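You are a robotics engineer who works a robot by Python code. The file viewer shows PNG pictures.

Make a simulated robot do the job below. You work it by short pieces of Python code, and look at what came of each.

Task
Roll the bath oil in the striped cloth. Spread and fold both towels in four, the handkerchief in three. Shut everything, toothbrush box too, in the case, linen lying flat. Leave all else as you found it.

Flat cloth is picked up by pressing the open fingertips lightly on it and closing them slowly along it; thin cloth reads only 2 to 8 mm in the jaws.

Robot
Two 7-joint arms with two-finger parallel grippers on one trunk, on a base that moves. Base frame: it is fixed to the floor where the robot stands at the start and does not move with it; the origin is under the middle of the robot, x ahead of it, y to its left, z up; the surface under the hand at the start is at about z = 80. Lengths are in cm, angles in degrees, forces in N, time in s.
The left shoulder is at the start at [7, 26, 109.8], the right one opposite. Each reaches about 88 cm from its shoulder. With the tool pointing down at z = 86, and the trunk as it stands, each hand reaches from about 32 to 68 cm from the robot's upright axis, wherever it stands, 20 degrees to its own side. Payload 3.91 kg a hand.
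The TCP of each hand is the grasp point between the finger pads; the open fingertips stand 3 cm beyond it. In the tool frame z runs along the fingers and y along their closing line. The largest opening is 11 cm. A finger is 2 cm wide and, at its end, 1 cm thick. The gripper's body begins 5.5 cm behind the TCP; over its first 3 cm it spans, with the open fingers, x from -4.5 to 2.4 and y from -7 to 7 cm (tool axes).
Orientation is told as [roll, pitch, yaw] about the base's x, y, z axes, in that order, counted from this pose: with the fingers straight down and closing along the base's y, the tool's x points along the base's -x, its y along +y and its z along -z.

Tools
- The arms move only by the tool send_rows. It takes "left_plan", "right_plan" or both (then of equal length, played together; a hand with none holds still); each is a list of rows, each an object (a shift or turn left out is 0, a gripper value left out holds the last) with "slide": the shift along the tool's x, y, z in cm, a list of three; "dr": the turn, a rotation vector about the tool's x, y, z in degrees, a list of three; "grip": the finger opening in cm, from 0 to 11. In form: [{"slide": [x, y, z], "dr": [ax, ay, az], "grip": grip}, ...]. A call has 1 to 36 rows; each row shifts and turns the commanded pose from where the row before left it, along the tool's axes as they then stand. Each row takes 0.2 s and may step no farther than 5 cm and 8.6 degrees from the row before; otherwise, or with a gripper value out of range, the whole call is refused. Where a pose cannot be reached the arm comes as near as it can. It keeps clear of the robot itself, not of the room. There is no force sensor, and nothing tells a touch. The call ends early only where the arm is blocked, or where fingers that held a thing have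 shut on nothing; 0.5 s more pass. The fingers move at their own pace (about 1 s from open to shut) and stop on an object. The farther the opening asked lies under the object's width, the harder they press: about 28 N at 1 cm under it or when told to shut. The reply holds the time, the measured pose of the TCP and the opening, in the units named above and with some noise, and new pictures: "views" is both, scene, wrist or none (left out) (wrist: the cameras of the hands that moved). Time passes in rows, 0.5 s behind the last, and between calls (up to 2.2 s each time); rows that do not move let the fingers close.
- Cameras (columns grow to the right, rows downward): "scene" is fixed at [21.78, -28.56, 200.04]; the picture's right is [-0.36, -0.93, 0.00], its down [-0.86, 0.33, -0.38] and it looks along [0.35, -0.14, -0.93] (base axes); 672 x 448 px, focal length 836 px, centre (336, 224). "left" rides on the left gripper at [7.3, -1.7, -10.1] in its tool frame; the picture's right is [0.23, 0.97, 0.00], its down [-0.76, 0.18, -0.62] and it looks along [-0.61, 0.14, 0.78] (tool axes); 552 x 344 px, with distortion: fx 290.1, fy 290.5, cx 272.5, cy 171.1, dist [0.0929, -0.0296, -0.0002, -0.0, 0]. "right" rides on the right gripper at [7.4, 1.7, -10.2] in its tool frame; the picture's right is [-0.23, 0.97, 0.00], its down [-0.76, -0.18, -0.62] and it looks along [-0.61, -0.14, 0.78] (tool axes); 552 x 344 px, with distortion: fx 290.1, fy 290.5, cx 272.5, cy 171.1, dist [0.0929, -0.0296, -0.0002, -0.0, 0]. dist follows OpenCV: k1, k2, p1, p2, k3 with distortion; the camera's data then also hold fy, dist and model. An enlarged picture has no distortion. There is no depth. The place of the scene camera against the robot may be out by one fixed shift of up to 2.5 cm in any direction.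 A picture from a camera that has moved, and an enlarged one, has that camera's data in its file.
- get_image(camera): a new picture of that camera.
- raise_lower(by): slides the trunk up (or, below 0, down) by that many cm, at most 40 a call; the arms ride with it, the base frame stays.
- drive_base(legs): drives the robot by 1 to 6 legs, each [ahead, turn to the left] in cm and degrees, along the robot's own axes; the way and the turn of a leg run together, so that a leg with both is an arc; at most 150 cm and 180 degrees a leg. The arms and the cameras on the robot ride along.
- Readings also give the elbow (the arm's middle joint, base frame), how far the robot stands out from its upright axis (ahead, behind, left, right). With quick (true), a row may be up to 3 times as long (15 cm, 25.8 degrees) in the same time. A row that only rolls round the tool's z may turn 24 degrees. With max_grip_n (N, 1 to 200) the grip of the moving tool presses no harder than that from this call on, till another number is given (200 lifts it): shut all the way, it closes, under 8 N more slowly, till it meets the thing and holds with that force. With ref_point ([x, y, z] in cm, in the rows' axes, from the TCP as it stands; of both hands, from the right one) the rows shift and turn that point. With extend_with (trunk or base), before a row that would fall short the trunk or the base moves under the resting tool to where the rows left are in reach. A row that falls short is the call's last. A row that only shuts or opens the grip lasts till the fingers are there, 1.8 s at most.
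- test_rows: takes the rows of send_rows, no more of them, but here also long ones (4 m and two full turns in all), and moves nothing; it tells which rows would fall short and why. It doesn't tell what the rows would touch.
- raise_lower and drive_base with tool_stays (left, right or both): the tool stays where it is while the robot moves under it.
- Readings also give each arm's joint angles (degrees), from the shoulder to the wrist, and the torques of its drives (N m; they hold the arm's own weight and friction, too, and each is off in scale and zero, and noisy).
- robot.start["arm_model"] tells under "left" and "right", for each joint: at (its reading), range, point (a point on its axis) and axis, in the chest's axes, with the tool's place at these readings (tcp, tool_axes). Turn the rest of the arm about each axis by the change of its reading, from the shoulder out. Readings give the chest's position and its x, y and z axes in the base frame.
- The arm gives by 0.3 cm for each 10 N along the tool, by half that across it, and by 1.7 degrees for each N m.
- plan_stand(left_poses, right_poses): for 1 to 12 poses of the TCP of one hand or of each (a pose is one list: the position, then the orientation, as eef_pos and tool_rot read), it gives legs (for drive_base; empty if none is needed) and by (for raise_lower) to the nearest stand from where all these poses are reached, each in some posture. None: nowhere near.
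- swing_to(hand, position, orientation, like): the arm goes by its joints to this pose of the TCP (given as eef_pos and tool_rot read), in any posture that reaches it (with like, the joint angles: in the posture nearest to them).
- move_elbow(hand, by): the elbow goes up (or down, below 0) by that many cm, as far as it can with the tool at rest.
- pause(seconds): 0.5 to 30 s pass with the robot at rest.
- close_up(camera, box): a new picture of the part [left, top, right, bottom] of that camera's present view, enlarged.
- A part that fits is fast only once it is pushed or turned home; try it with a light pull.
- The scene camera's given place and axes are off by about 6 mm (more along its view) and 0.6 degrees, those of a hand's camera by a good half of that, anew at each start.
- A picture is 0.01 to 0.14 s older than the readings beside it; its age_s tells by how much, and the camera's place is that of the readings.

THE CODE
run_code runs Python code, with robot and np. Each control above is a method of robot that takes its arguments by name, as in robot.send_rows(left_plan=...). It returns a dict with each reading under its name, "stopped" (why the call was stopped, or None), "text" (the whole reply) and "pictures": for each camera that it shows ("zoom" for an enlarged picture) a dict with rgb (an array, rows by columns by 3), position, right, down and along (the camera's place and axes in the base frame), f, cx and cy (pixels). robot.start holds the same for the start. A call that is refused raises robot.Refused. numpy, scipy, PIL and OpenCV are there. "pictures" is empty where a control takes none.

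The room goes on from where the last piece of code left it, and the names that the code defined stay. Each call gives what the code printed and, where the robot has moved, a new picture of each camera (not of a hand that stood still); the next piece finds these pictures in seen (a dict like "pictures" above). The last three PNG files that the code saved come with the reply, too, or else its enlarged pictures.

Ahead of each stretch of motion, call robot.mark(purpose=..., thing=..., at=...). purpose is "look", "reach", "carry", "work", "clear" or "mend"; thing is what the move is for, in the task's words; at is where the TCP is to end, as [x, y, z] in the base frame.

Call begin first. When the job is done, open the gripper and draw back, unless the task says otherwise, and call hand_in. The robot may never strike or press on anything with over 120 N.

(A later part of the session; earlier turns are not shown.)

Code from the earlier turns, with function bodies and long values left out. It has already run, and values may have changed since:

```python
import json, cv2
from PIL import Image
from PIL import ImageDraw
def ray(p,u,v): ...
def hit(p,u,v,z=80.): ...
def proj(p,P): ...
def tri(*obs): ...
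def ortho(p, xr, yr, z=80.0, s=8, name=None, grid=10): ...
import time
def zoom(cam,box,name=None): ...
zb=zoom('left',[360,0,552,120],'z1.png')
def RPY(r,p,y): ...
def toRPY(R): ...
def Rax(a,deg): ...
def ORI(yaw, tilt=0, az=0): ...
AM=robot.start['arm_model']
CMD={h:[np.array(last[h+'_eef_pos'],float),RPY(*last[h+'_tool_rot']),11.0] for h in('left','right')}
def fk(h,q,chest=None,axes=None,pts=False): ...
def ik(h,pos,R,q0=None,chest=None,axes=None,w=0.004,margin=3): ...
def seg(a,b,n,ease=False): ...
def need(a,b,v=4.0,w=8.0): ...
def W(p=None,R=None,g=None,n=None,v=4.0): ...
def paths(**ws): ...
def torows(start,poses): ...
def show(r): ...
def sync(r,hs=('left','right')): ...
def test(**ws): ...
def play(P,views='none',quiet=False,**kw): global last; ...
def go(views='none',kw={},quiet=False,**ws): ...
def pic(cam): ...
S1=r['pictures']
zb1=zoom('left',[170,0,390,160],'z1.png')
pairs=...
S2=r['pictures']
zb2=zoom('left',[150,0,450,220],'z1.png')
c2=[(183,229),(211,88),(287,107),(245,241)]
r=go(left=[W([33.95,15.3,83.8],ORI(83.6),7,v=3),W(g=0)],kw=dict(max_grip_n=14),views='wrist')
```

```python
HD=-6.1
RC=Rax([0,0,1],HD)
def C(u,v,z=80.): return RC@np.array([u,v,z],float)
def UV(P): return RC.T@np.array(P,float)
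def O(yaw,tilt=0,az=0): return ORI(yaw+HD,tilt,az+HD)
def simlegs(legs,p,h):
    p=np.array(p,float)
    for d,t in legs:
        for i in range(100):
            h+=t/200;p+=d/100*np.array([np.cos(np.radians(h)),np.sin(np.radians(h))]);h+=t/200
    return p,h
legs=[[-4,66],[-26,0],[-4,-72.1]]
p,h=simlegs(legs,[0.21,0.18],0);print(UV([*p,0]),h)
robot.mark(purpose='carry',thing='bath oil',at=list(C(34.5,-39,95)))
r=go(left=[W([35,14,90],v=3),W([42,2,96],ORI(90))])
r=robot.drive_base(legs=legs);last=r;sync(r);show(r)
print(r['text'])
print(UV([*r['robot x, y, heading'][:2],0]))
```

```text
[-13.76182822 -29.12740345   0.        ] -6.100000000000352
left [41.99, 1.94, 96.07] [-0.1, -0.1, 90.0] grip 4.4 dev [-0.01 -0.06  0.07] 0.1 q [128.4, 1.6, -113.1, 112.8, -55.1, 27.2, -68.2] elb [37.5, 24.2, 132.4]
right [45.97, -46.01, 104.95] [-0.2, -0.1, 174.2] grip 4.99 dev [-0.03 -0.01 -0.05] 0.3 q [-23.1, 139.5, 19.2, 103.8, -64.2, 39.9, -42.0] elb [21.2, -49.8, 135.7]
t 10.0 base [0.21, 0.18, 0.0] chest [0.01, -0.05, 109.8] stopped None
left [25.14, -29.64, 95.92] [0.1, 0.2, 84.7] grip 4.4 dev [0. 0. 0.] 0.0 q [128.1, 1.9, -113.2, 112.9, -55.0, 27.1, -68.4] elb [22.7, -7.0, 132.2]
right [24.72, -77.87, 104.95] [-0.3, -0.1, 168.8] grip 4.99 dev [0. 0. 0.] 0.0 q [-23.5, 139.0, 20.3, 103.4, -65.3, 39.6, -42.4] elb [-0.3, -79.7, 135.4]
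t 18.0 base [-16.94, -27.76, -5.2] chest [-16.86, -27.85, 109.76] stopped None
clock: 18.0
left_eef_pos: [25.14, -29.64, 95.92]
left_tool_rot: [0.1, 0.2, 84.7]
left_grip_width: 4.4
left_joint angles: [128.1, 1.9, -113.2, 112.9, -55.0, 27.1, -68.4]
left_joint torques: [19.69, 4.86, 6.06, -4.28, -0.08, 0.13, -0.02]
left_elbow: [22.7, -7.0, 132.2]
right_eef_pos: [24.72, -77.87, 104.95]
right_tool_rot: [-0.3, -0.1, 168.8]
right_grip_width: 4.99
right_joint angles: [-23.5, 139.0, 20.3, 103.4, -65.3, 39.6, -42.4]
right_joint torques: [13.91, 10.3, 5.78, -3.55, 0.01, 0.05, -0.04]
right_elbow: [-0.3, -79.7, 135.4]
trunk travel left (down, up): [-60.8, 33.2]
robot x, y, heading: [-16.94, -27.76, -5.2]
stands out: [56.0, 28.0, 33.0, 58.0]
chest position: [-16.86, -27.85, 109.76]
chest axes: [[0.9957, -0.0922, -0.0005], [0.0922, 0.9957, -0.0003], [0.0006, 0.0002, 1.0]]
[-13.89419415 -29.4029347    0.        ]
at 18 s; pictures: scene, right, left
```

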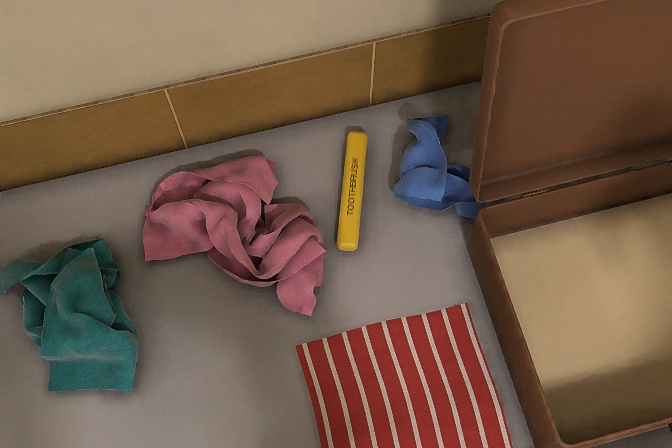

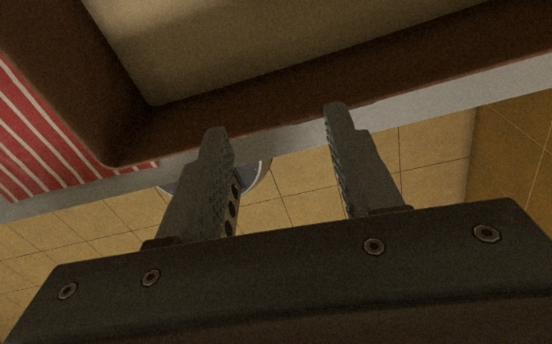

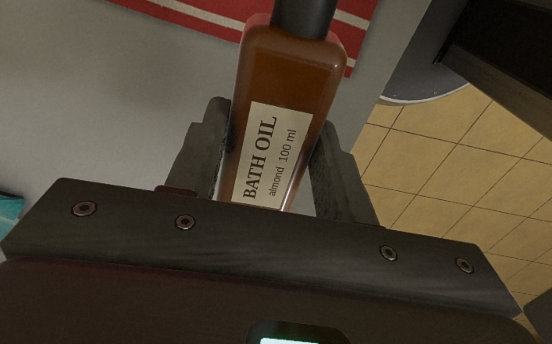

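```python
S4=dict(r['pictures']); S4['left']=seen['left'] if 'left' not in S4 else S4['left']; S4['right']=seen['right'] if 'right' not in S4 else S4['right']
SH=np.array([0.,0,0])
def fixs(p):
    if p['position'][2]>190:
        p=dict(p);p['position']=np.array([21.78,-28.56,200.04])+SH
    return p
def top(ps,ur,vr,z=80.,s=10,name=None,grid=5,marks=(),gain=1.0):
    if isinstance(ps,dict):ps=[ps]
    us=np.arange(ur[1],ur[0],-1/s);vs=np.arange(vr[1],vr[0],-1/s)
    U,V=np.meshgrid(us,vs,indexing='ij')
    P=np.stack([U,V,np.full_like(U,z)],-1)@RC.T
    out=np.zeros(U.shape+(3,),np.uint8)
    for p in ps:
        p=fixs(p);u,v=proj(p,P);H,Wd=p['rgb'].shape[:2]
        im=cv2.remap(np.ascontiguousarray(p['rgb']),u.astype(np.float32),v.astype(np.float32),cv2.INTER_CUBIC,borderMode=cv2.BORDER_REPLICATE)
        m=(u>=0)&(u<=Wd-1)&(v>=0)&(v<=H-1);out[m]=im[m]
    out=np.clip(out*gain,0,255).astype(np.uint8)
    I=Image.fromarray(out);D=ImageDraw.Draw(I,'RGBA')
    if grid:
        for x in range(int(np.ceil(ur[0]/grid)*grid),int(ur[1])+1,grid):
            r=(ur[1]-x)*s;D.line([(0,r),(I.width,r)],fill=(255,255,255,60 if x%10==0 else 28));D.text((2,r+1),f'u{x}',fill=(255,255,0,255))
        for y in range(int(np.ceil(vr[0]/grid)*grid),int(vr[1])+1,grid):
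            c=(vr[1]-y)*s;D.line([(c,0),(c,I.height)],fill=(255,255,255,60 if y%10==0 else 28));D.text((c+2,2),f'v{y}',fill=(255,255,0,255))
    for m in marks:
        c=(vr[1]-m[1])*s;r=(ur[1]-m[0])*s;D.ellipse([c-4,r-4,c+4,r+4],outline=(0,255,255,255))
    if name:I.save(name)
    return I
def H(p,u,v,z=80.): return UV(hit(fixs(p),u,v,z)).round(2)
top(S4['scene'],(15,95),(-105,20),80,10,'o1.png')
top(S4['left'],(0,70),(-50,20),80,10,'o2.png')
top(S4['right'],(0,50),(-115,-35),80,12,'o3.png',gain=1.5)
```

```text
at 18 s; pictures: o1.png, o2.png, o3.png
```

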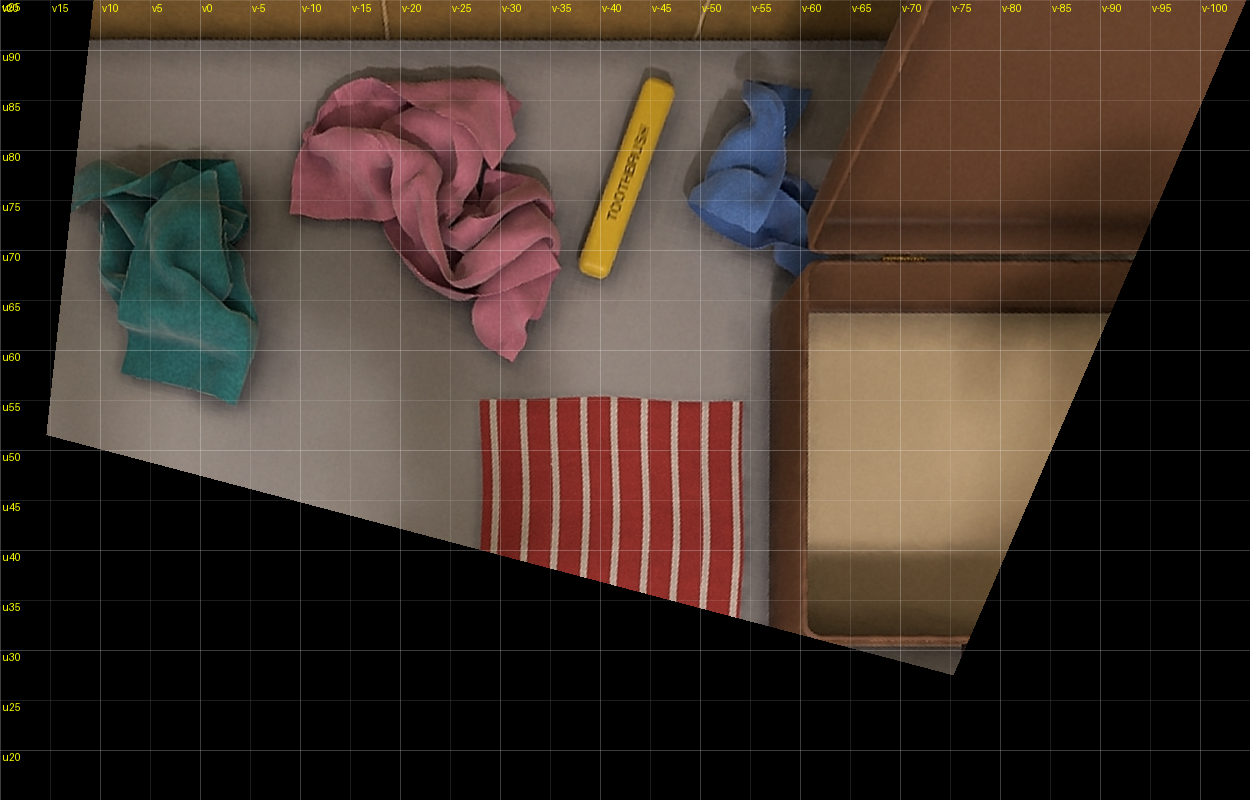

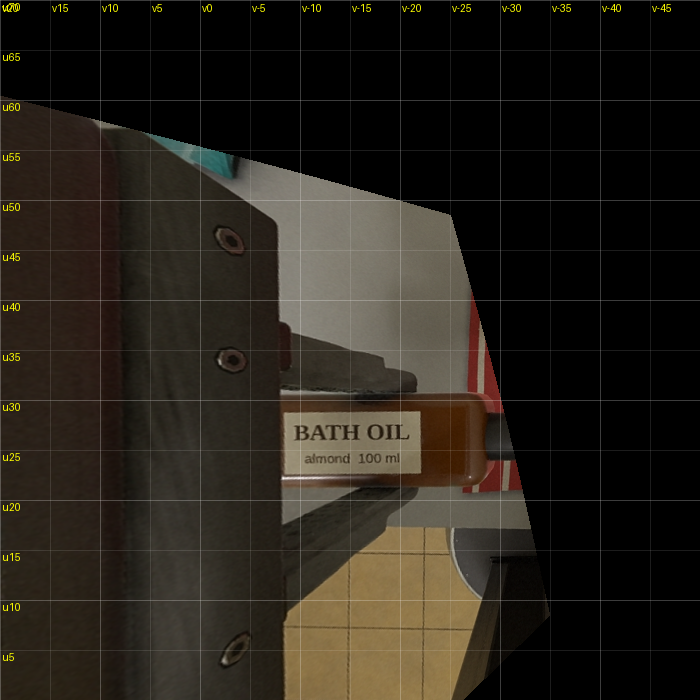

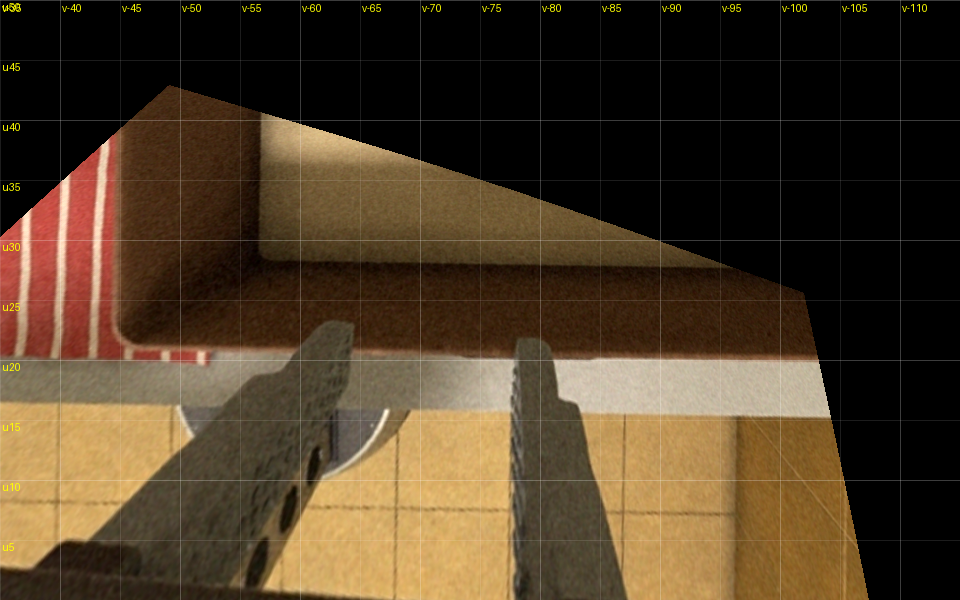

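```python
def hitplane(p,u,v,n,d):
    o,dd=ray(p,u,v);n=np.array(n,float);return o+dd*(d-o@n)/(dd@n)
for uv in[(152,115),(150,95),(123,90),(125,68),(62,28),(68,0)]:
    print(uv,[hitplane(zb,*uv,[0,1,0],y).round(2) for y in (10.0,10.5,6.5)])
L=[W(C(34.5,-38.4,89),O(90)),W(C(34.5,-38.4,84.0),v=2.5)]
Rr=[W(C(28,-66,102),O(180)),W(C(24,-60,100),O(180))]
test(left=L,right=Rr)
```

```text
(152, 115) [array([35.57, 10.  , 82.63]), array([35.74, 10.5 , 81.6 ]), array([34.4 ,  6.5 , 89.88])]
(150, 95) [array([35.19, 10.  , 81.93]), array([35.34, 10.5 , 80.86]), array([34.13,  6.5 , 89.37])]
(123, 90) [array([35.52, 10.  , 80.  ]), array([35.69, 10.5 , 78.86]), array([34.37,  6.5 , 87.97])]
(125, 68) [array([35.  , 10.  , 79.42]), array([35.14, 10.5 , 78.26]), array([33.99,  6.5 , 87.55])]
(62, 28) [array([35.14, 10.  , 72.38]), array([35.28, 10.5 , 70.94]), array([34.09,  6.5 , 82.43])]
(68, 0) [array([34.26, 10.  , 71.8 ]), array([34.37, 10.5 , 70.35]), array([33.45,  6.5 , 82.02])]
rows 6
every row is in reach
at 18 s; pictures: scene
```

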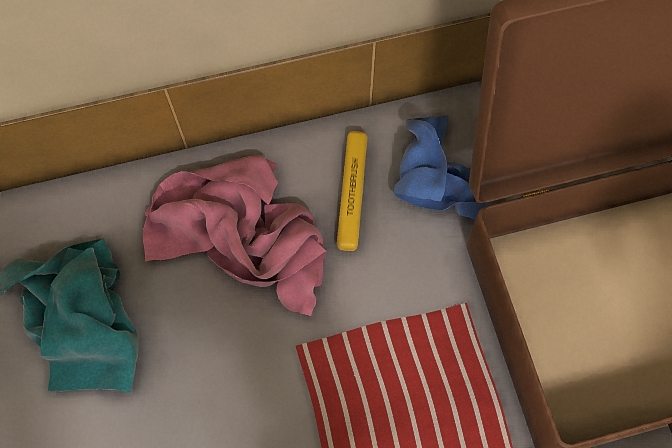

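```python
robot.mark(purpose='carry',thing='bath oil',at=list(C(34.5,-38.4,84)))
L=[W(C(34.5,-38.4,89),O(90)),W(C(34.5,-38.4,84.0),v=2.0)]
Rr=[W(C(28,-69,102),O(180)),W(C(24,-64,100),O(180),4)]
r=go(left=L,right=Rr,views='both')
S5=r['pictures']
print(r['left_joint torques'])
top(S5['left'],(10,60),(-60,-15),80,14,'o2.png')
```

```text
left [30.16, -41.84, 84.03] [0.1, -0.1, 83.8] grip 4.4 dev [-0.06  0.01  0.03] 0.2 q [109.8, -18.3, -119.8, 79.7, -57.2, 24.7, -80.8] elb [24.5, -20.0, 120.2]
right [16.95, -66.22, 99.93] [0.1, 0.1, 173.8] grip 3.97 dev [-0.11 -0.03 -0.07] 0.2 q [-22.0, 137.0, 30.5, 135.0, -56.9, 28.5, -13.6] elb [-1.4, -80.2, 135.4]
t 20.1 base [-16.94, -27.76, -5.2] chest [-16.92, -27.91, 109.77] stopped None
[22.18, 4.92, 5.69, -3.57, 0.01, 0.13, 0.03]
at 20 s; pictures: scene, right, left, o2.png
```

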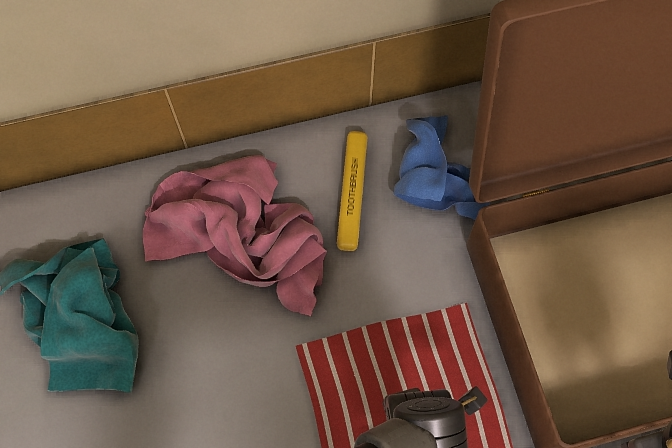

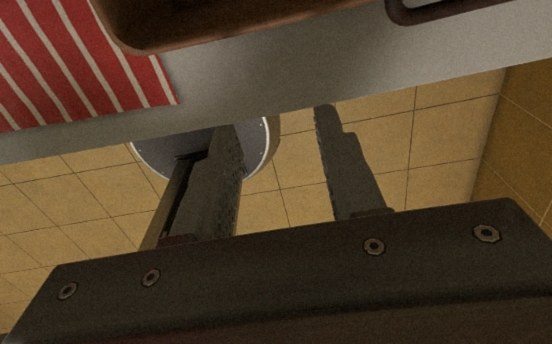

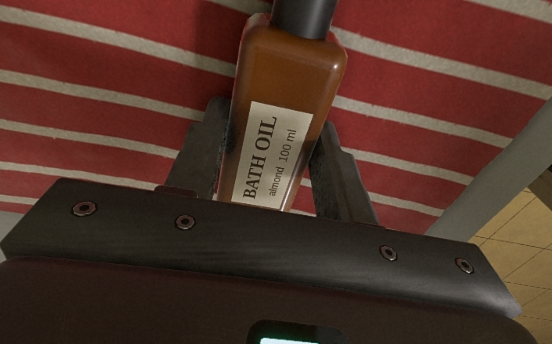

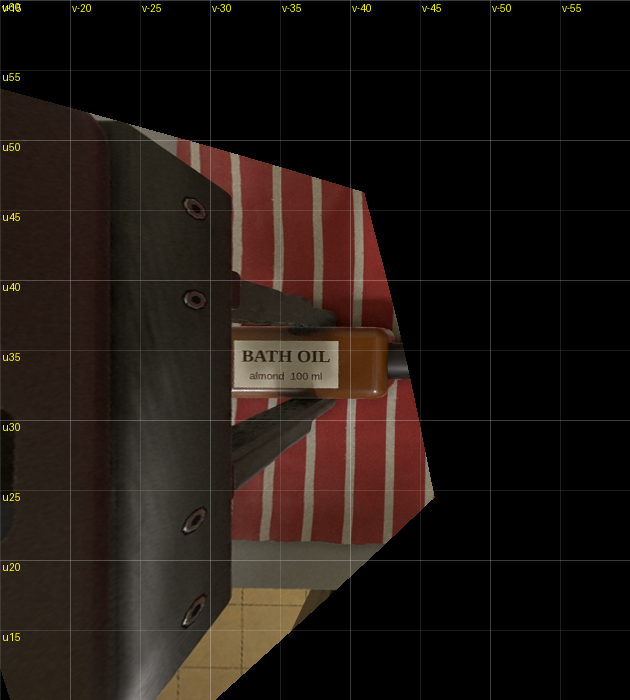

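```python
for uv in[(177,104),(100,113),(30,127)]: print(H(S5['right'],*uv,80),H(S5['right'],*uv,79.5))
L=[W(g=6.5),W(C(34.5,-37.5,89),g=6.5,v=2.5),W(C(25,-31,91),O(165),4),W(C(22.6,-32.3,85.5),O(180),4,v=3)]
Rr=[W(),W(C(23.5,-59,100)),W(C(22.3,-48,95),O(180),4),W(C(22.2,-47,85.5),O(180),4,v=3)]
test(left=L,right=Rr)
```

```text
[ 19.63 -52.28  80.  ] [ 19.44 -52.06  79.5 ]
[ 20.43 -43.58  80.  ] [ 20.25 -43.21  79.5 ]
[ 20.5  -35.11  80.  ] [ 20.32 -34.6   79.5 ]
rows 18
right hand would fall short: row 14, 15, 16, 17, 18 (row 14: joint 1, 2, 4 at its end (1 is at the shoulder); short by 1.2 cm and 0.0 degrees; another posture of the arm reaches the last pose; with extend_with the robot looks for a place from which the rows are in reach)
at 20 s; pictures: scene
```

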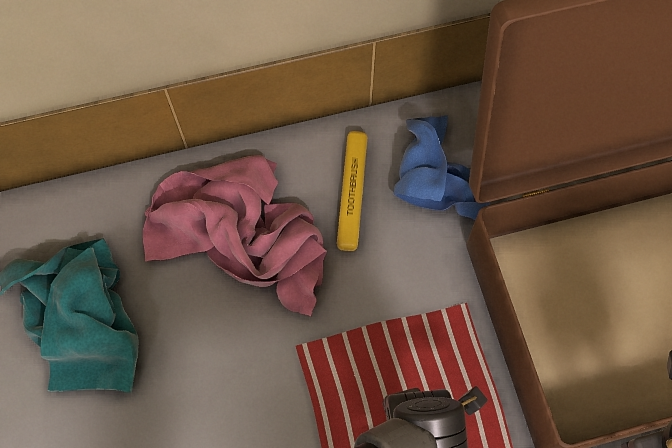

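```python
I3=np.eye(3)
def reachmap(h,q0,zc,yaw=180,tilt=0,az=0,z=83,xs=range(70,19,-10),ys=range(20,-71,-10)):
    print(h,'chest z',zc,'yaw',yaw,'tilt',tilt,az,' y:',list(ys))
    for x in xs:
        s=''
        for y in ys:
            q,e,a=ik(h,np.array([x,y,z],float),ORI(yaw,tilt,az),q0,[0,0,zc],I3,margin=2)
            s+=' O' if e<0.2 and a<1 else ' .'
        print(x,s)
t=time.time()
for zc in(110,122):
    reachmap('right',last['right_joint angles'],zc)
    reachmap('right',[110,15,-115,110,55,25,0],zc)
    reachmap('right',[110,15,115,110,55,25,0],zc)
print(time.time()-t)
rng=np.random.default_rng(0)
rg=np.array(AM['right']['range'])
for i in range(25):
    q,e,a=ik('right',C(22.2,-47,83),O(180),rng.uniform(rg[:,0],rg[:,1]))
    if e<.2 and a<1: print(q.round(0),UV(fk('right',q,pts=True)[2][3]).round(0))
```

```text
right chest z 110 yaw 180 tilt 0 0  y: [20, 10, 0, -10, -20, -30, -40, -50, -60, -70]
70  . . . . . . . . . .
60  . . . . . . . . . .
50  . . . . . . O O O O
40  . . . . . O O O O O
30  . . . . . . . O O O
20  . . . . . . . . O O
right chest z 110 yaw 180 tilt 0 0  y: [20, 10, 0, -10, -20, -30, -40, -50, -60, -70]
70  . . . . O O . . . .
60  . . O O O O O O O .
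50  . O O O O O O O O O
40  . O O O O O O O O O
30  . O O O . . . . O O
20  . . O . . . . . O .
right chest z 110 yaw 180 tilt 0 0  y: [20, 10, 0, -10, -20, -30, -40, -50, -60, -70]
70  . . . . O O O . . .
60  . . . . . O O O O .
50  . . . . . O O O O O
40  . . . . . O O O O O
30  . . . . . . . O O O
20  . . . . . . . . O O
right chest z 122 yaw 180 tilt 0 0  y: [20, 10, 0, -10, -20, -30, -40, -50, -60, -70]
70  . . . . . . . . . .
60  . . . . . . . . . .
50  . . . . . . . . . .
40  . . . . . . . O O .
30  . . . . . . . O O O
20  . . . . . . . O O O
right chest z 122 yaw 180 tilt 0 0  y: [20, 10, 0, -10, -20, -30, -40, -50, -60, -70]
70  . . . . . O . . . .
60  . . O O O O O O O .
50  . O O O O O O O O O
40  . O O O O O O O O O
30  . O O O O O O O O O
20  . . O . . . . O O O
right chest z 122 yaw 180 tilt 0 0  y: [20, 10, 0, -10, -20, -30, -40, -50, -60, -70]
70  . . . . . . . . . .
60  . . . . . O O O . .
50  . . . . . O O O O O
40  . . . . . O O O O O
30  . . . . . O O O O O
20  . . . . . . . O O O
9.969797372817993
[  97.   27. -100.  140.  -81.   -1.   23.] [ 29. -69. 113.]
[  97.   27. -100.  140.  -81.   -1.   23.] [ 29. -69. 113.]
[  99.   26. -103.  140.  -78.   -1.   23.] [ 29. -69. 115.]
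[ 125.   10. -144.  139.  -34.   -5.   20.] [ 26. -60. 129.]
at 20 s; pictures: none, as the robot has not moved
```

```python
qa,e,a=ik('right',C(26,-60,104),O(180));print(qa.round(0),e,a)
for tgt in [C(26,-52,101),C(30,-56,102)]:
    qb,e,a=ik('right',tgt,O(180),[125,15,-115,130,-55,25,10]);print(qb.round(0),e,a)
    for s in np.linspace(0,1,9):
        p,R,pts=fk('right',qa+(qb-qa)*s,pts=True);print('  ',UV(p).round(0),(RC.T@R[:,2]).round(2),UV(pts[3]).round(0))
```

```text
[-22. 144.  36. 129. -55.  36. -10.] 0.0004601356093923457 0.0007174740029954156
[ 140.   34. -119.  132.  -64.   31.    6.] 0.0009514564463609474 0.0006942857808371691
   [ 26. -60. 104.] [ 0.  0. -1.] [  8. -76. 138.]
   [ 24. -69. 106.] [ 0.14  0.14 -0.98] [ -2. -84. 135.]
   [ 22. -72. 103.] [ 0.23  0.35 -0.91] [ -8. -89. 127.]
   [ 22. -70. 100.] [ 0.25  0.56 -0.79] [ -8. -93. 117.]
   [ 24. -64.  98.] [ 0.16  0.71 -0.69] [ -2. -93. 110.]
   [ 25. -56.  98.] [-0.01  0.74 -0.67] [  6. -91. 109.]
   [ 25. -50.  98.] [-0.14  0.62 -0.77] [ 14. -87. 114.]
   [ 25. -49.  99.] [-0.14  0.36 -0.92] [ 18. -81. 123.]
   [ 26. -52. 101.] [ 0. -0. -1.] [ 16. -74. 134.]
[ 141.   36. -125.  123.  -67.   32.   -9.] 0.0015608731917830811 0.0017306169636296892
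   [ 26. -60. 104.] [ 0.  0. -1.] [  8. -76. 138.]
   [ 24. -69. 106.] [ 0.14  0.14 -0.98] [ -2. -84. 135.]
   [ 22. -74. 104.] [ 0.24  0.33 -0.91] [ -9. -89. 127.]
   [ 22. -72. 100.] [ 0.25  0.54 -0.8 ] [ -9. -93. 117.]
   [ 25. -66.  97.] [ 0.17  0.69 -0.7 ] [ -3. -93. 111.]
   [ 27. -59.  96.] [ 0.01  0.73 -0.69] [  6. -91. 109.]
   [ 27. -54.  97.] [-0.12  0.61 -0.78] [ 13. -88. 114.]
   [ 28. -52.  98.] [-0.12  0.35 -0.93] [ 17. -82. 123.]
   [ 30. -56. 102.] [ 0. -0. -1.] [ 15. -75. 133.]
at 20 s; pictures: none, as the robot has not moved
```

```python
robot.mark(purpose='clear',thing='bath oil',at=list(C(34.5,-37.5,89)))
r=go(left=[W(g=6.5),W(C(34.5,-37.5,89),g=6.5,v=2.5)],right=[W(),W(C(23,-63,104))],quiet=True)
robot.mark(purpose='reach',thing='striped cloth',at=list(C(22.3,-32.3,83)))
r=go(left=[W(C(24,-29,91),O(180),4)],views='wrist');S6=r['pictures']
tgt=C(22,-50,99)
qb,e,a=ik('right',tgt,O(180),[120,15,-115,135,-55,25,10]);print(qb.round(0),e,a)
r=robot.swing_to(hand='right',position=[float(x) for x in tgt],orientation=[float(x) for x in toRPY(O(180))],like=[float(x) for x in qb]);last=r
print(r['text'][:200]);CMD['right'][0]=tgt;CMD['right'][1]=O(180);show(r)
L=[W(C(22.6,-32.3,85.5),O(180),4,v=3)]
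Rr=[W(C(22.2,-47,85.5),O(180),4,v=3)]
test(left=L,right=Rr)
```

```text
left [20.78, -31.34, 91.06] [0.1, -0.1, 174.0] grip 3.88 dev [-0.    0.05  0.06] 0.2 q [113.6, -0.4, -100.2, 117.6, -69.6, 16.1, 28.0] elb [26.9, -9.1, 124.4]
right [16.13, -65.11, 103.96] [0.1, 0.0, 173.8] grip 3.97 dev [-0.05 -0.02 -0.04] 0.1 q [-18.3, 136.4, 37.0, 134.4, -62.1, 36.2, -12.6] elb [-3.3, -80.1, 136.2]
t 25.0 base [-16.94, -27.76, -5.2] chest [-16.9, -27.87, 109.73] stopped None
[ 137.   32. -114.  141.  -61.   27.   18.] 0.0008856171028429042 0.0009408244471446982
Traceback (most recent call last):
  File "code19", line 8, in <module>
    r=robot.swing_to(hand='right',position=[float(x) for x in tgt],orientation=[float(x) for x in toRPY(O(180))],like=[float(x) for x in qb]);last=r
Refused: it found no way there; nothing moved
at 25 s; pictures: scene, right, left
```

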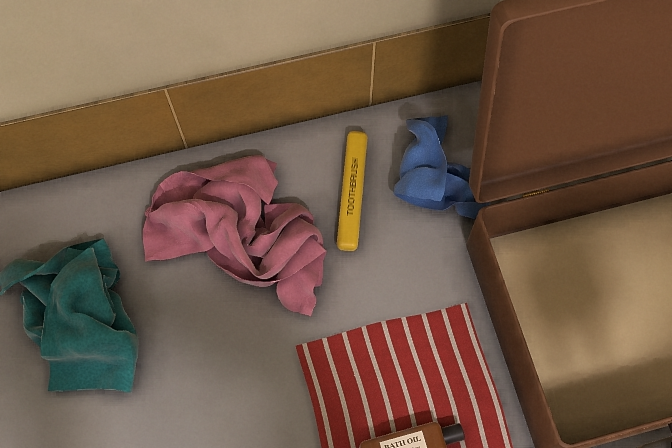

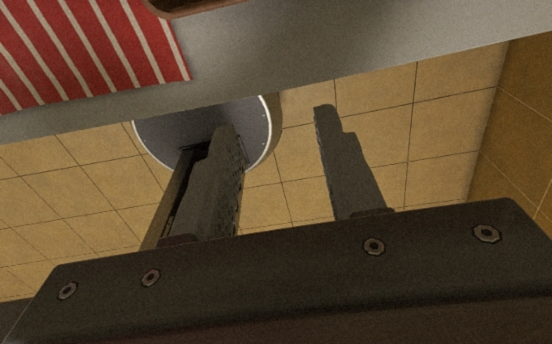

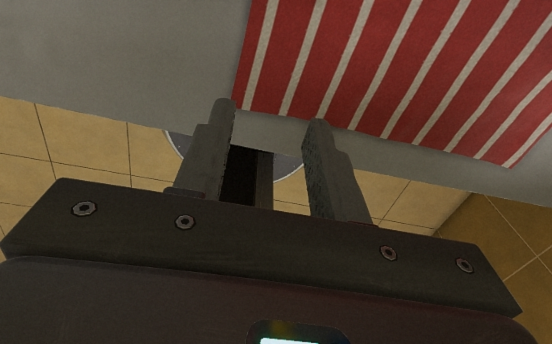

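```python
def swing(h,tgt,R,like):
    global last
    qb,e,a=ik(h,tgt,R,like);print(qb.round(0),round(e,2),round(a,2))
    try:
        r=robot.swing_to(hand=h,position=[float(x) for x in tgt],orientation=[float(x) for x in toRPY(R)],like=[float(x) for x in qb])
    except robot.Refused as ex:
        print('refused',ex);return False
    last=r;CMD[h][0]=np.array(tgt);CMD[h][1]=R;show(r);return True
for tgt,like in [(C(24,-56,101),[120,15,-115,135,-55,25,10]),(C(25,-62,102),[120,15,-115,135,-55,25,10]),(C(30,-62,101),[115,15,-115,125,-55,25,0])]:
    if swing('right',tgt,O(180),like):break
```

```text
[ 141.   41. -119.  137.  -68.   31.    3.] 0.0 0.0
refused it found no way there; nothing moved
[ 145.   49. -123.  132.  -75.   32.  -12.] 0.0 0.0
refused it found no way there; nothing moved
[ 140.   45. -125.  122.  -75.   30.  -19.] 0.0 0.0
refused it found no way there; nothing moved
at 25 s; pictures: scene
```

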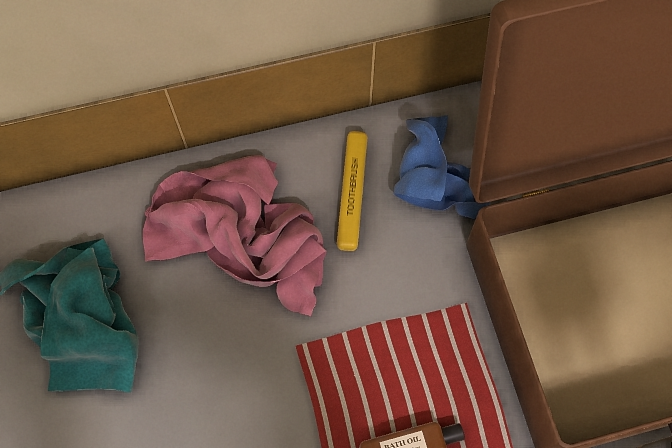

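```python
qa=np.array(last['right_joint angles'])
c=[]
for tgt in [C(22,-52,104),C(22,-54,108),C(26,-56,108),C(20,-58,106),C(30,-54,106),C(35,-56,108),C(22,-56,112),C(30,-58,112)]:
  for like in ([120,15,-115,135,-55,25,10],[160,30,-140,135,-45,35,10]):
    qb,e,a=ik('right',tgt,O(180),like)
    ps=[fk('right',qa+(qb-qa)*s,pts=True) for s in np.linspace(0,1,21)]
    P=np.array([UV(x[0]) for x in ps]);Wz=min(x[2][5][2] for x in ps)
    print(UV(tgt).round(0),qb.round(0),round(e,1),'min z',P[:,2].min().round(1),'wrist',round(Wz,1),'v',P[:,1].min().round(0),P[:,1].max().round(0),'u',P[:,0].min().round(0))
```

```text
[ 22. -52. 104.] [ 144.   36. -113.  138.  -65.   37.   12.] 0.0 min z 99.6 wrist 112.9 v -70.0 -49.0 u 19.0
[ 22. -52. 104.] [ 159.   27. -137.  137.  -43.   36.   10.] 0.0 min z 100.1 wrist 111.7 v -69.0 -45.0 u 20.0
[ 22. -54. 108.] [ 150.   39. -113.  134.  -70.   44.    4.] 0.0 min z 100.9 wrist 114.4 v -71.0 -51.0 u 19.0
[ 22. -54. 108.] [ 165.   30. -139.  134.  -47.   44.    4.] 0.0 min z 101.1 wrist 112.9 v -70.0 -47.0 u 20.0
[ 26. -56. 108.] [ 149.   39. -119.  126.  -73.   42.   -7.] 0.0 min z 99.5 wrist 113.0 v -72.0 -53.0 u 20.0
[ 26. -56. 108.] [ 162.   29. -144.  126.  -49.   44.   -5.] 0.0 min z 99.8 wrist 111.3 v -70.0 -48.0 u 20.0
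[ 20. -58. 106.] [ 151.   46. -115.  140.  -72.   43.    2.] 0.0 min z 99.9 wrist 114.2 v -71.0 -55.0 u 18.0
[ 20. -58. 106.] [ 167.   36. -142.  139.  -51.   40.    0.] 0.0 min z 99.9 wrist 112.5 v -70.0 -50.0 u 19.0
[ 30. -54. 106.] [ 144.   33. -121.  119.  -70.   38.   -9.] 0.0 min z 98.2 wrist 111.0 v -72.0 -51.0 u 20.0
[ 30. -54. 106.] [ 156.   24. -144.  120.  -47.   41.   -5.] 0.0 min z 98.6 wrist 109.5 v -70.0 -46.0 u 21.0
[ 35. -56. 108.] [ 145.   29. -129.  106.  -70.   42.  -22.] 0.0 min z 97.1 wrist 109.2 v -73.0 -52.0 u 21.0
[ 35. -56. 108.] [ 152.   24. -144.  108.  -54.   46.  -17.] 0.0 min z 97.4 wrist 108.0 v -71.0 -48.0 u 21.0
[ 22. -56. 112.] [ 155.   40. -114.  129.  -76.   50.   -5.] 0.0 min z 101.8 wrist 115.4 v -71.0 -54.0 u 19.0
[ 22. -56. 112.] [ 167.   34. -134.  129.  -59.   51.   -4.] 0.0 min z 101.9 wrist 114.3 v -70.0 -51.0 u 19.0
[ 30. -58. 112.] [ 152.   34. -126.  112.  -77.   46.  -22.] 0.0 min z 99.3 wrist 112.2 v -73.0 -54.0 u 20.0
[ 30. -58. 112.] [ 161.   28. -144.  114.  -58.   50.  -19.] 0.0 min z 99.4 wrist 110.7 v -71.0 -50.0 u 20.0
at 25 s; pictures: none, as the robot has not moved
```

```python
for tgt,like in [(C(22,-53,104),[140,30,-115,135,-60,35,10]),(C(22,-56,108),[150,39,-113,134,-70,44,4]),(C(22,-58,107),[165,30,-139,134,-47,44,4]),(C(22,-64,104),[150,45,-120,134,-70,40,0]),(C(26,-58,112),[155,40,-114,129,-76,50,-5]),(C(20,-70,106),[150,55,-120,130,-75,40,-20])]:
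    if swing('right',tgt,O(180),like):break
```

```text
[ 146.   37. -116.  138.  -64.   37.   10.] 0.0 0.0
refused it found no way there; nothing moved
[ 151.   42. -115.  134.  -72.   44.    0.] 0.0 0.0
refused it found no way there; nothing moved
[ 167.   34. -144.  135.  -51.   42.   -3.] 0.0 0.0
refused it found no way there; nothing moved
[ 153.   53. -125.  136.  -78.   37.  -13.] 0.0 0.0
refused it found no way there; nothing moved
[ 153.   39. -120.  120.  -80.   47.  -16.] 0.0 0.0
refused it found no way there; nothing moved
[ 167.   56. -141.  133.  -81.   39.  -27.] 0.71 0.37
refused it found no way there; nothing moved
at 25 s; pictures: scene
```

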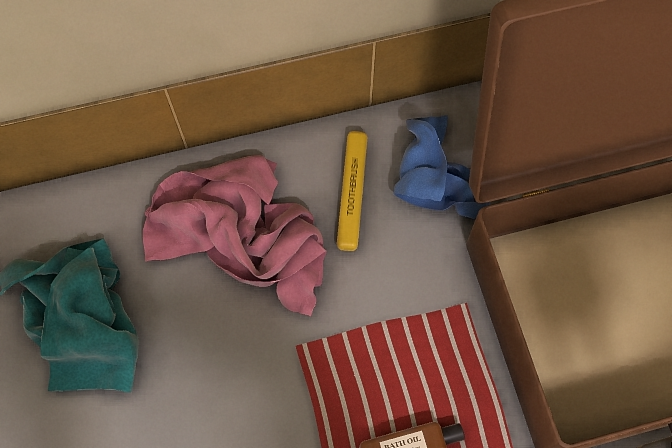

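```python
qa=np.array(last['right_joint angles']);pa=np.array(last['right_eef_pos'])
def swingcheck(qa,qb,h='right'):
    ps=[fk(h,qa+(qb-qa)*s,pts=True) for s in np.linspace(0,1,15)]
    P=np.array([x[0] for x in ps]);a,b=P[0],P[-1];d=b-a
    s=np.clip((P-a)@d/(d@d+1e-9),0,1);dev=np.linalg.norm(P-a-s[:,None]*d,axis=1).max()
    tilt=max(np.degrees(np.arccos(-x[1][2,2])) for x in ps)
    return round(dev,1),round(P[:,2].min(),1),round(tilt)
cands=[(C(30,-50,100),O(180),[125,15,-125,120,-50,25,0]),
       (C(36,-48,104),O(180),[130,15,-125,110,-55,35,0]),
       (C(24,-50,100),O(180,30,90),[110,50,-90,130,-65,30,10]),
       (C(26,-52,104),O(180,40,90),[100,60,-80,125,-65,35,10]),
       (C(30,-54,112),O(180,30,0),[130,40,-100,130,-60,20,10]),
       (C(26,-56,118),O(180,20,90),[140,50,-100,120,-70,50,10])]
for tgt,R,like in cands:
    qb,e,a=ik('right',tgt,R,like);print(UV(tgt).round(0),swingcheck(qa,qb))
    if swing('right',tgt,R,like):break
```

```text
code23:7: RuntimeWarning: invalid value encountered in arccos
  tilt=max(np.degrees(np.arccos(-x[1][2,2])) for x in ps)
[ 30. -50. 100.] (np.float64(8.3), np.float64(96.6), 51)
[ 140.   27. -127.  124.  -57.   30.    2.] 0.0 0.0
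refused it found no way there; nothing moved
[ 36. -48. 104.] (np.float64(8.8), np.float64(96.9), 55)
[ 140.   20. -129.  107.  -59.   39.   -8.] 0.0 0.0
refused it found no way there; nothing moved
[ 24. -50. 100.] (np.float64(8.6), np.float64(98.5), 44)
[113.  58. -87. 138. -63.  26.   4.] 0.0 0.0
left [20.77, -31.38, 91.07] [0.1, 0.0, 173.9] grip 3.88 dev [-0.01  0.01  0.07] 0.1 q [113.6, -0.5, -100.3, 117.6, -69.6, 16.1, 28.0] elb [26.9, -9.1, 124.4]
right [18.6, -52.31, 99.95] [-30.0, -0.2, 173.8] grip 3.97 dev [ 0.05 -0.04 -0.05] 0.2 q [114.1, 58.0, -88.9, 137.9, -62.1, 26.3, 4.4] elb [5.4, -86.6, 119.1]
t 29.9 base [-16.94, -27.76, -5.2] chest [-16.9, -27.9, 109.76] stopped None
at 30 s; pictures: scene, right
```

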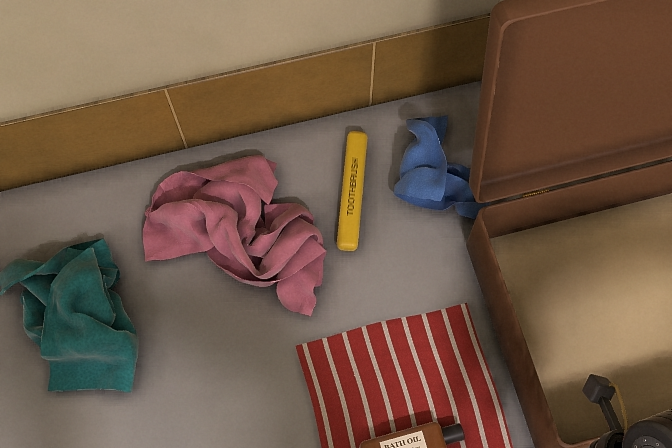

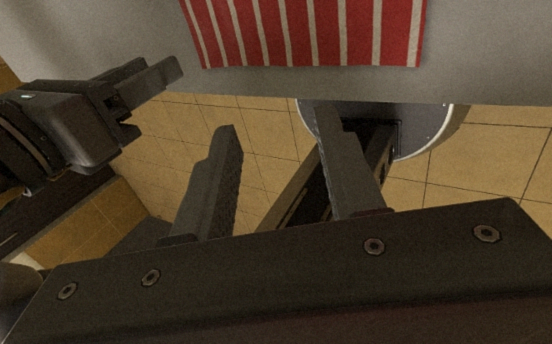

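```python
S7={'right':seen['right']}
L=[W(C(23,-31,89),O(180),4),W(C(22.5,-32.0,84.5),O(180),4,v=2.5)]
Rr=[W(C(22.3,-47.5,91),O(180),4),W(C(22.2,-47,84.5),O(180),4,v=2.5)]
test(left=L,right=Rr)
r=go(left=L,right=Rr,views='both');S8=r['pictures']
top(S8['left'],(12,35),(-50,-20),79.7,25,'o2.png',grid=2)
top(S8['right'],(12,35),(-60,-30),79.7,25,'o3.png',grid=2)
```

```text
rows 7
every row is in reach
left [18.98, -34.19, 84.53] [0.1, 0.0, 173.9] grip 3.88 dev [0.01 0.02 0.03] 0.1 q [106.1, -7.2, -104.7, 114.4, -68.2, 7.8, 30.3] elb [27.5, -13.6, 119.3]
right [17.13, -49.08, 84.44] [0.1, -0.3, 174.0] grip 3.97 dev [ 0.05  0.01 -0.06] 0.3 q [107.1, 24.9, -110.5, 140.0, -69.8, 0.6, 23.1] elb [20.6, -70.8, 119.2]
t 31.7 base [-16.94, -27.76, -5.2] chest [-16.9, -27.91, 109.77] stopped None
at 32 s; pictures: scene, right, left, o2.png, o3.png
```

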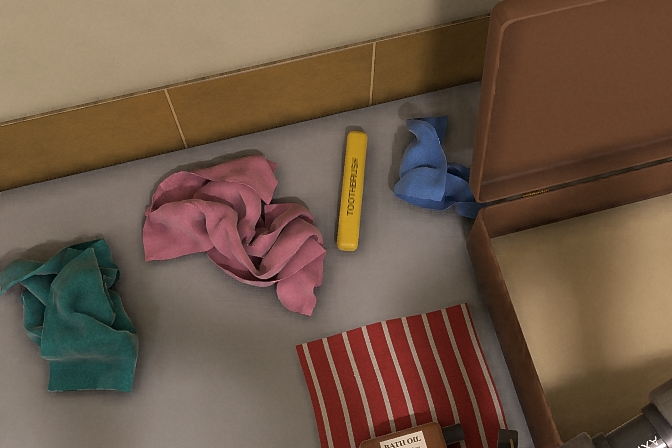

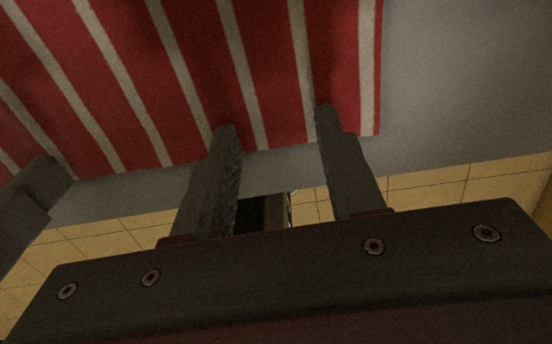

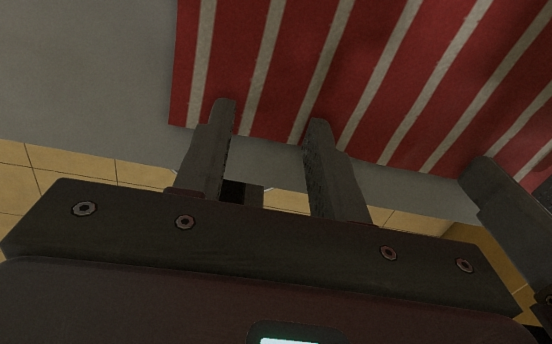

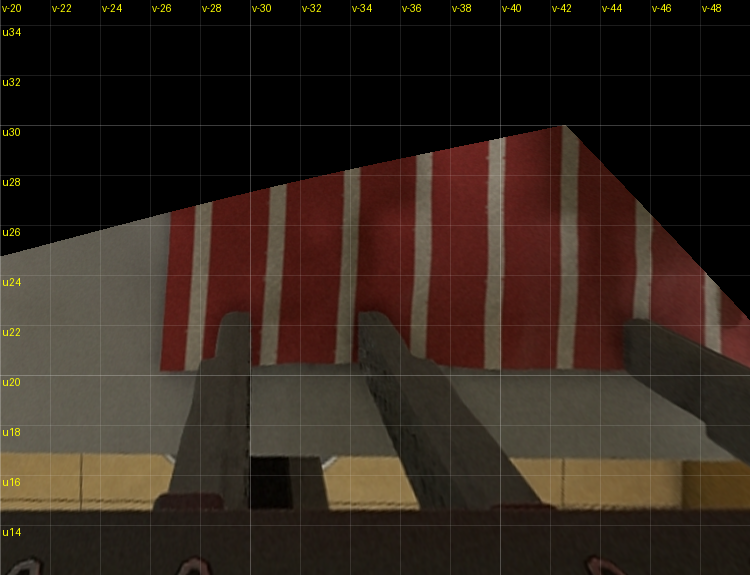

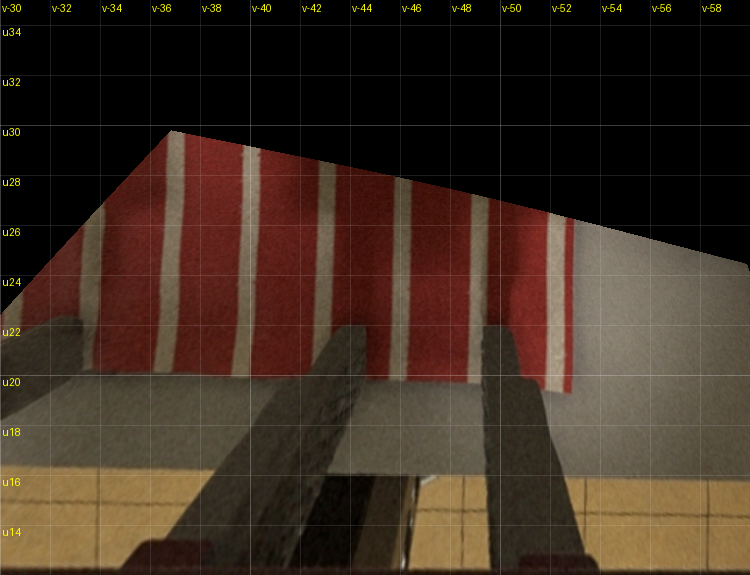

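```python
def rd(n=6,cam='left',pr=True):
    rs=[robot.get_image(camera=cam) for _ in range(n)];o={}
    for h in('left','right'):
        p=np.mean([x[h+'_eef_pos'] for x in rs],0);tq=np.mean([x[h+'_joint torques'] for x in rs],0);g=np.mean([x[h+'_grip_width'] for x in rs])
        o[h]=(p,tq,g)
        if pr:print(h,'uvz',UV(p).round(2),'dev',UV(p-CMD[h][0]).round(2),'tq',tq.round(2),'g',round(g,2),'t',rs[-1]['clock'])
    return o
b0=rd()
r=go(left=[W(C(21.9,-32,83.3),v=2),W(C(21.9,-32,82.75))],right=[W(C(21.6,-47,83.3),v=2),W(C(21.6,-47,82.75))],views='wrist')
b1=rd()
```

```text
Traceback (most recent call last):
  File "code25", line 9, in <module>
    b0=rd()
  File "code25", line 5, in rd
    p=np.mean([x[h+'_eef_pos'] for x in rs],0);tq=np.mean([x[h+'_joint torques'] for x in rs],0);g=np.mean([x[h+'_grip_width'] for x in rs])
               ~^^^^^^^^^^^^^^
KeyError: 'left_eef_pos'
at 32 s; pictures: none, as the robot has not moved
```

```python
x=robot.get_image(camera='left');print(x.keys(),x['text'],x['pictures']['left']['position'])
x=robot.test_rows(left_plan=[{'slide':[0,0,0]}]);print(x.keys())
def st(r=None):
    r=r or last
    for h in('left','right'):
        p=np.array(r[h+'_eef_pos']);print(h,'uvz',UV(p).round(2),'dev',UV(p-CMD[h][0]).round(2),'tq',r[h+'_joint torques'],'g',r[h+'_grip_width'])
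st()
r=go(left=[W(C(21.9,-32,83.3),v=2),W(C(21.9,-32,82.75))],right=[W(C(21.6,-47,83.3),v=2),W(C(21.6,-47,82.75))],views='wrist',quiet=True)
st()
```

```text
dict_keys(['stopped', 'text', 'taken', 'pictures']) taken [ 26.41 -33.32  94.67]
dict_keys(['stopped', 'text', 'every row is in reach', 'pictures'])
left uvz [ 22.51 -31.98  84.53] dev [0.01 0.02 0.03] tq [19.17, 3.53, 6.97, -1.08, -0.02, 0.04, 0.02] g 3.88
right uvz [ 22.25 -46.98  84.44] dev [ 0.05  0.02 -0.06] tq [18.37, -0.21, 6.46, 1.21, 0.07, -0.08, 0.08] g 3.97
left uvz [ 21.85 -31.99  83.12] dev [-0.05  0.01  0.37] tq [15.8, 1.12, 4.99, -0.3, 0.18, 0.16, 0.04] g 3.88
right uvz [ 21.68 -46.92  83.07] dev [0.08 0.08 0.32] tq [15.52, -1.36, 4.58, 1.66, 0.25, -0.11, 0.04] g 3.97
at 33 s; pictures: scene, right, left
```

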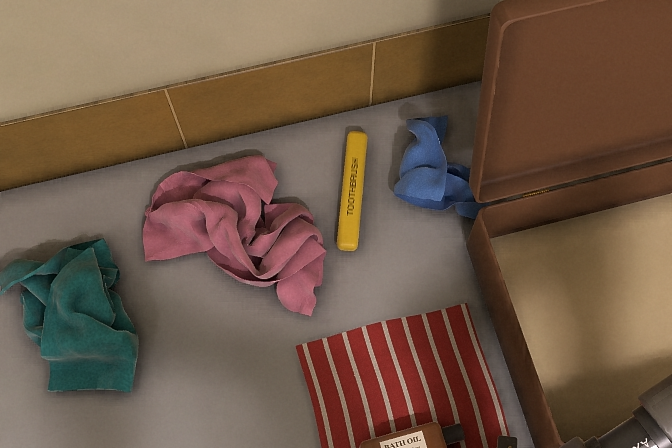

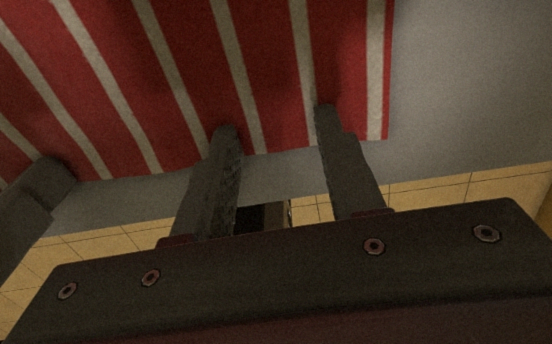

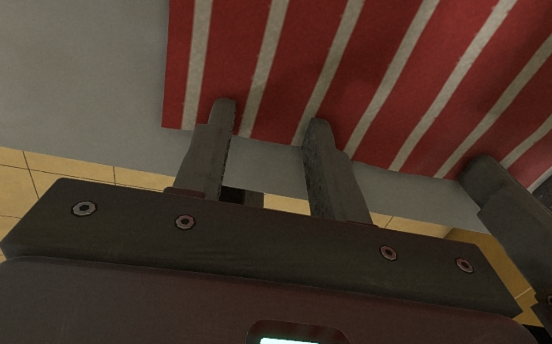

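```python
robot.mark(purpose='work',thing='striped cloth',at=list(C(39,-33,85)))
L=[W(C(21.9,-32.8,82.93),g=1.3,n=6),W(C(21.9,-33.0,82.95),g=0,n=1),W(n=2),W(C(22.3,-33,86),v=1.5)]
Rr=[W(C(21.6,-46.3,82.9),g=1.3,n=6),W(C(21.6,-46.1,82.92),g=0,n=1),W(n=2),W(C(22.0,-46.1,86),v=1.5)]
test(left=L,right=Rr)
r=go(left=L,right=Rr,views='wrist',kw=dict(max_grip_n=22),quiet=True);st()
```

```text
rows 12
every row is in reach
left uvz [ 22.22 -32.98  86.12] dev [-0.08  0.02  0.12] tq [18.66, 3.72, 6.84, -1.78, -0.13, 0.15, -0.01] g 0.19
right uvz [ 22.01 -46.08  86.05] dev [0.01 0.02 0.05] tq [17.69, -0.82, 5.7, 1.01, -0.04, 0.05, 0.08] g 0.19
at 36 s; pictures: scene, right, left
```

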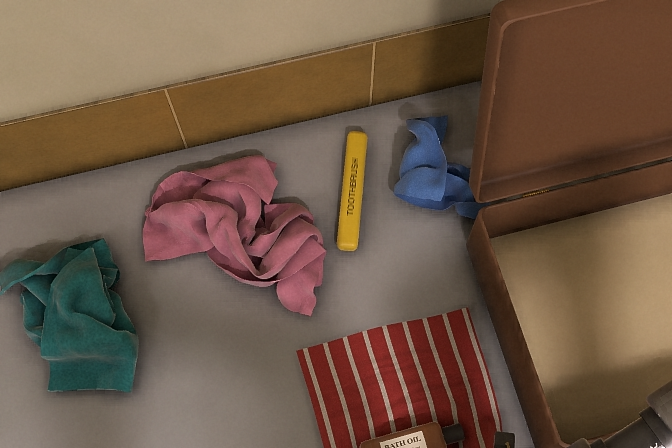

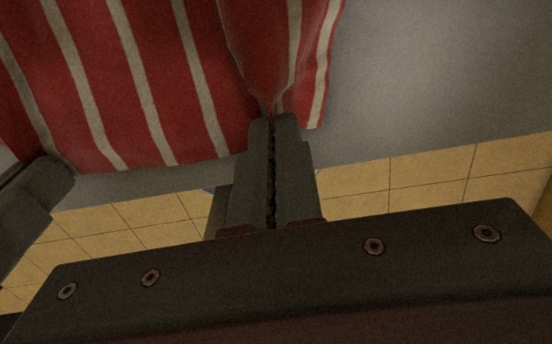

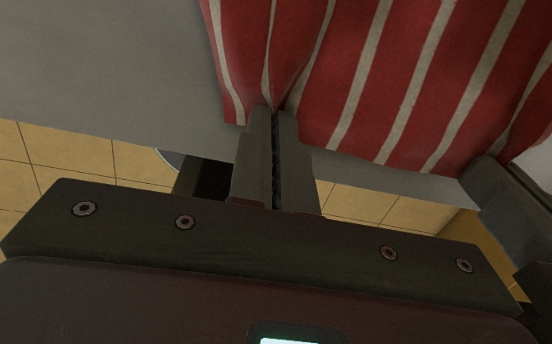

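```python
def T(u,v,z,R,g=None,n=None,v_=2.5):
    # waypoint given by the middle of the fingertips
    return W(C(u,v,z)-3*R[:,2],R,g,n,v_)
arc=[(25,86,0),(29,88,10),(33,88.3,22),(36,87,30),(38.2,84.6,32)]
L=[T(u,-33,z,O(180,t,180)) for u,z,t in arc]
Rr=[T(u-.2,-46.1,z,O(180,t,180)) for u,z,t in arc]
test(left=L,right=Rr)
```

```text
rows 10
left hand would fall short: row 9, 10 (row 9: the arm would meet the other arm; short by 0.4 cm and 0.0 degrees; another posture of the arm reaches the last pose; with extend_with the robot looks for a place from which the rows are in reach)
at 36 s; pictures: scene
```

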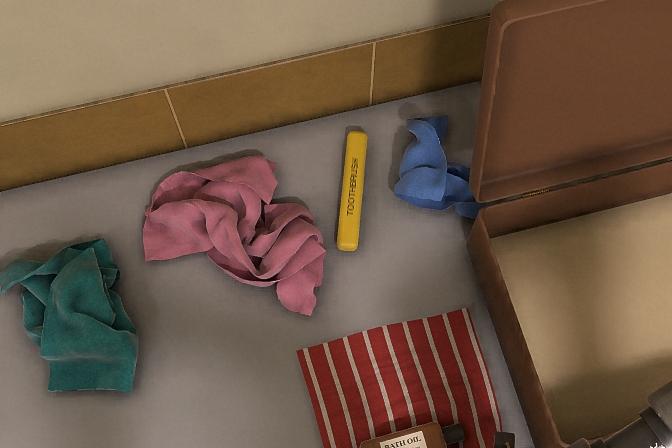

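```python
eu=RC[:,0];ev=RC[:,1]
def O2(yaw,fwd=0,left=0):
    # fingers point forward (+u) by fwd and to the left (+v) by left
    return Rax(eu,left)@Rax(ev,-fwd)@O(yaw)
print(UV(O2(180,20,10)[:,2]))
L=[T(u,-33,z,O2(180,-t,-t*0.4)) for u,z,t in arc]
Rr=[T(u-.2,-46.1,z,O2(180,-t,0)) for u,z,t in arc]
def ok(**ws):
    P=paths(**ws)
    r=robot.test_rows(**{h+'_plan':torows(CMD[h],P[h][:36]) for h in P})
    if 'every row is in reach' in r['text']: return True
    print('rows',len(next(iter(P.values()))),r['text']);return False
if ok(left=L,right=Rr):
    r=go(left=L,right=Rr,views='both',quiet=True);st()
    zoom('scene',[280,270,540,448],'z1.png')
```

```text
[ 0.34202014  0.16317591 -0.92541658]
left uvz [ 39.63 -32.44  87.13] dev [-0.16 -0.01  0.05] tq [25.0, 3.19, 3.2, -4.5, -0.18, 0.48, -0.02] g 0.19
right uvz [ 39.58 -46.06  87.17] dev [-0.01  0.04  0.03] tq [24.65, 0.52, 4.05, -2.03, -0.4, 0.24, 0.12] g 0.19
at 39 s; pictures: scene, right, left, z1.png
```

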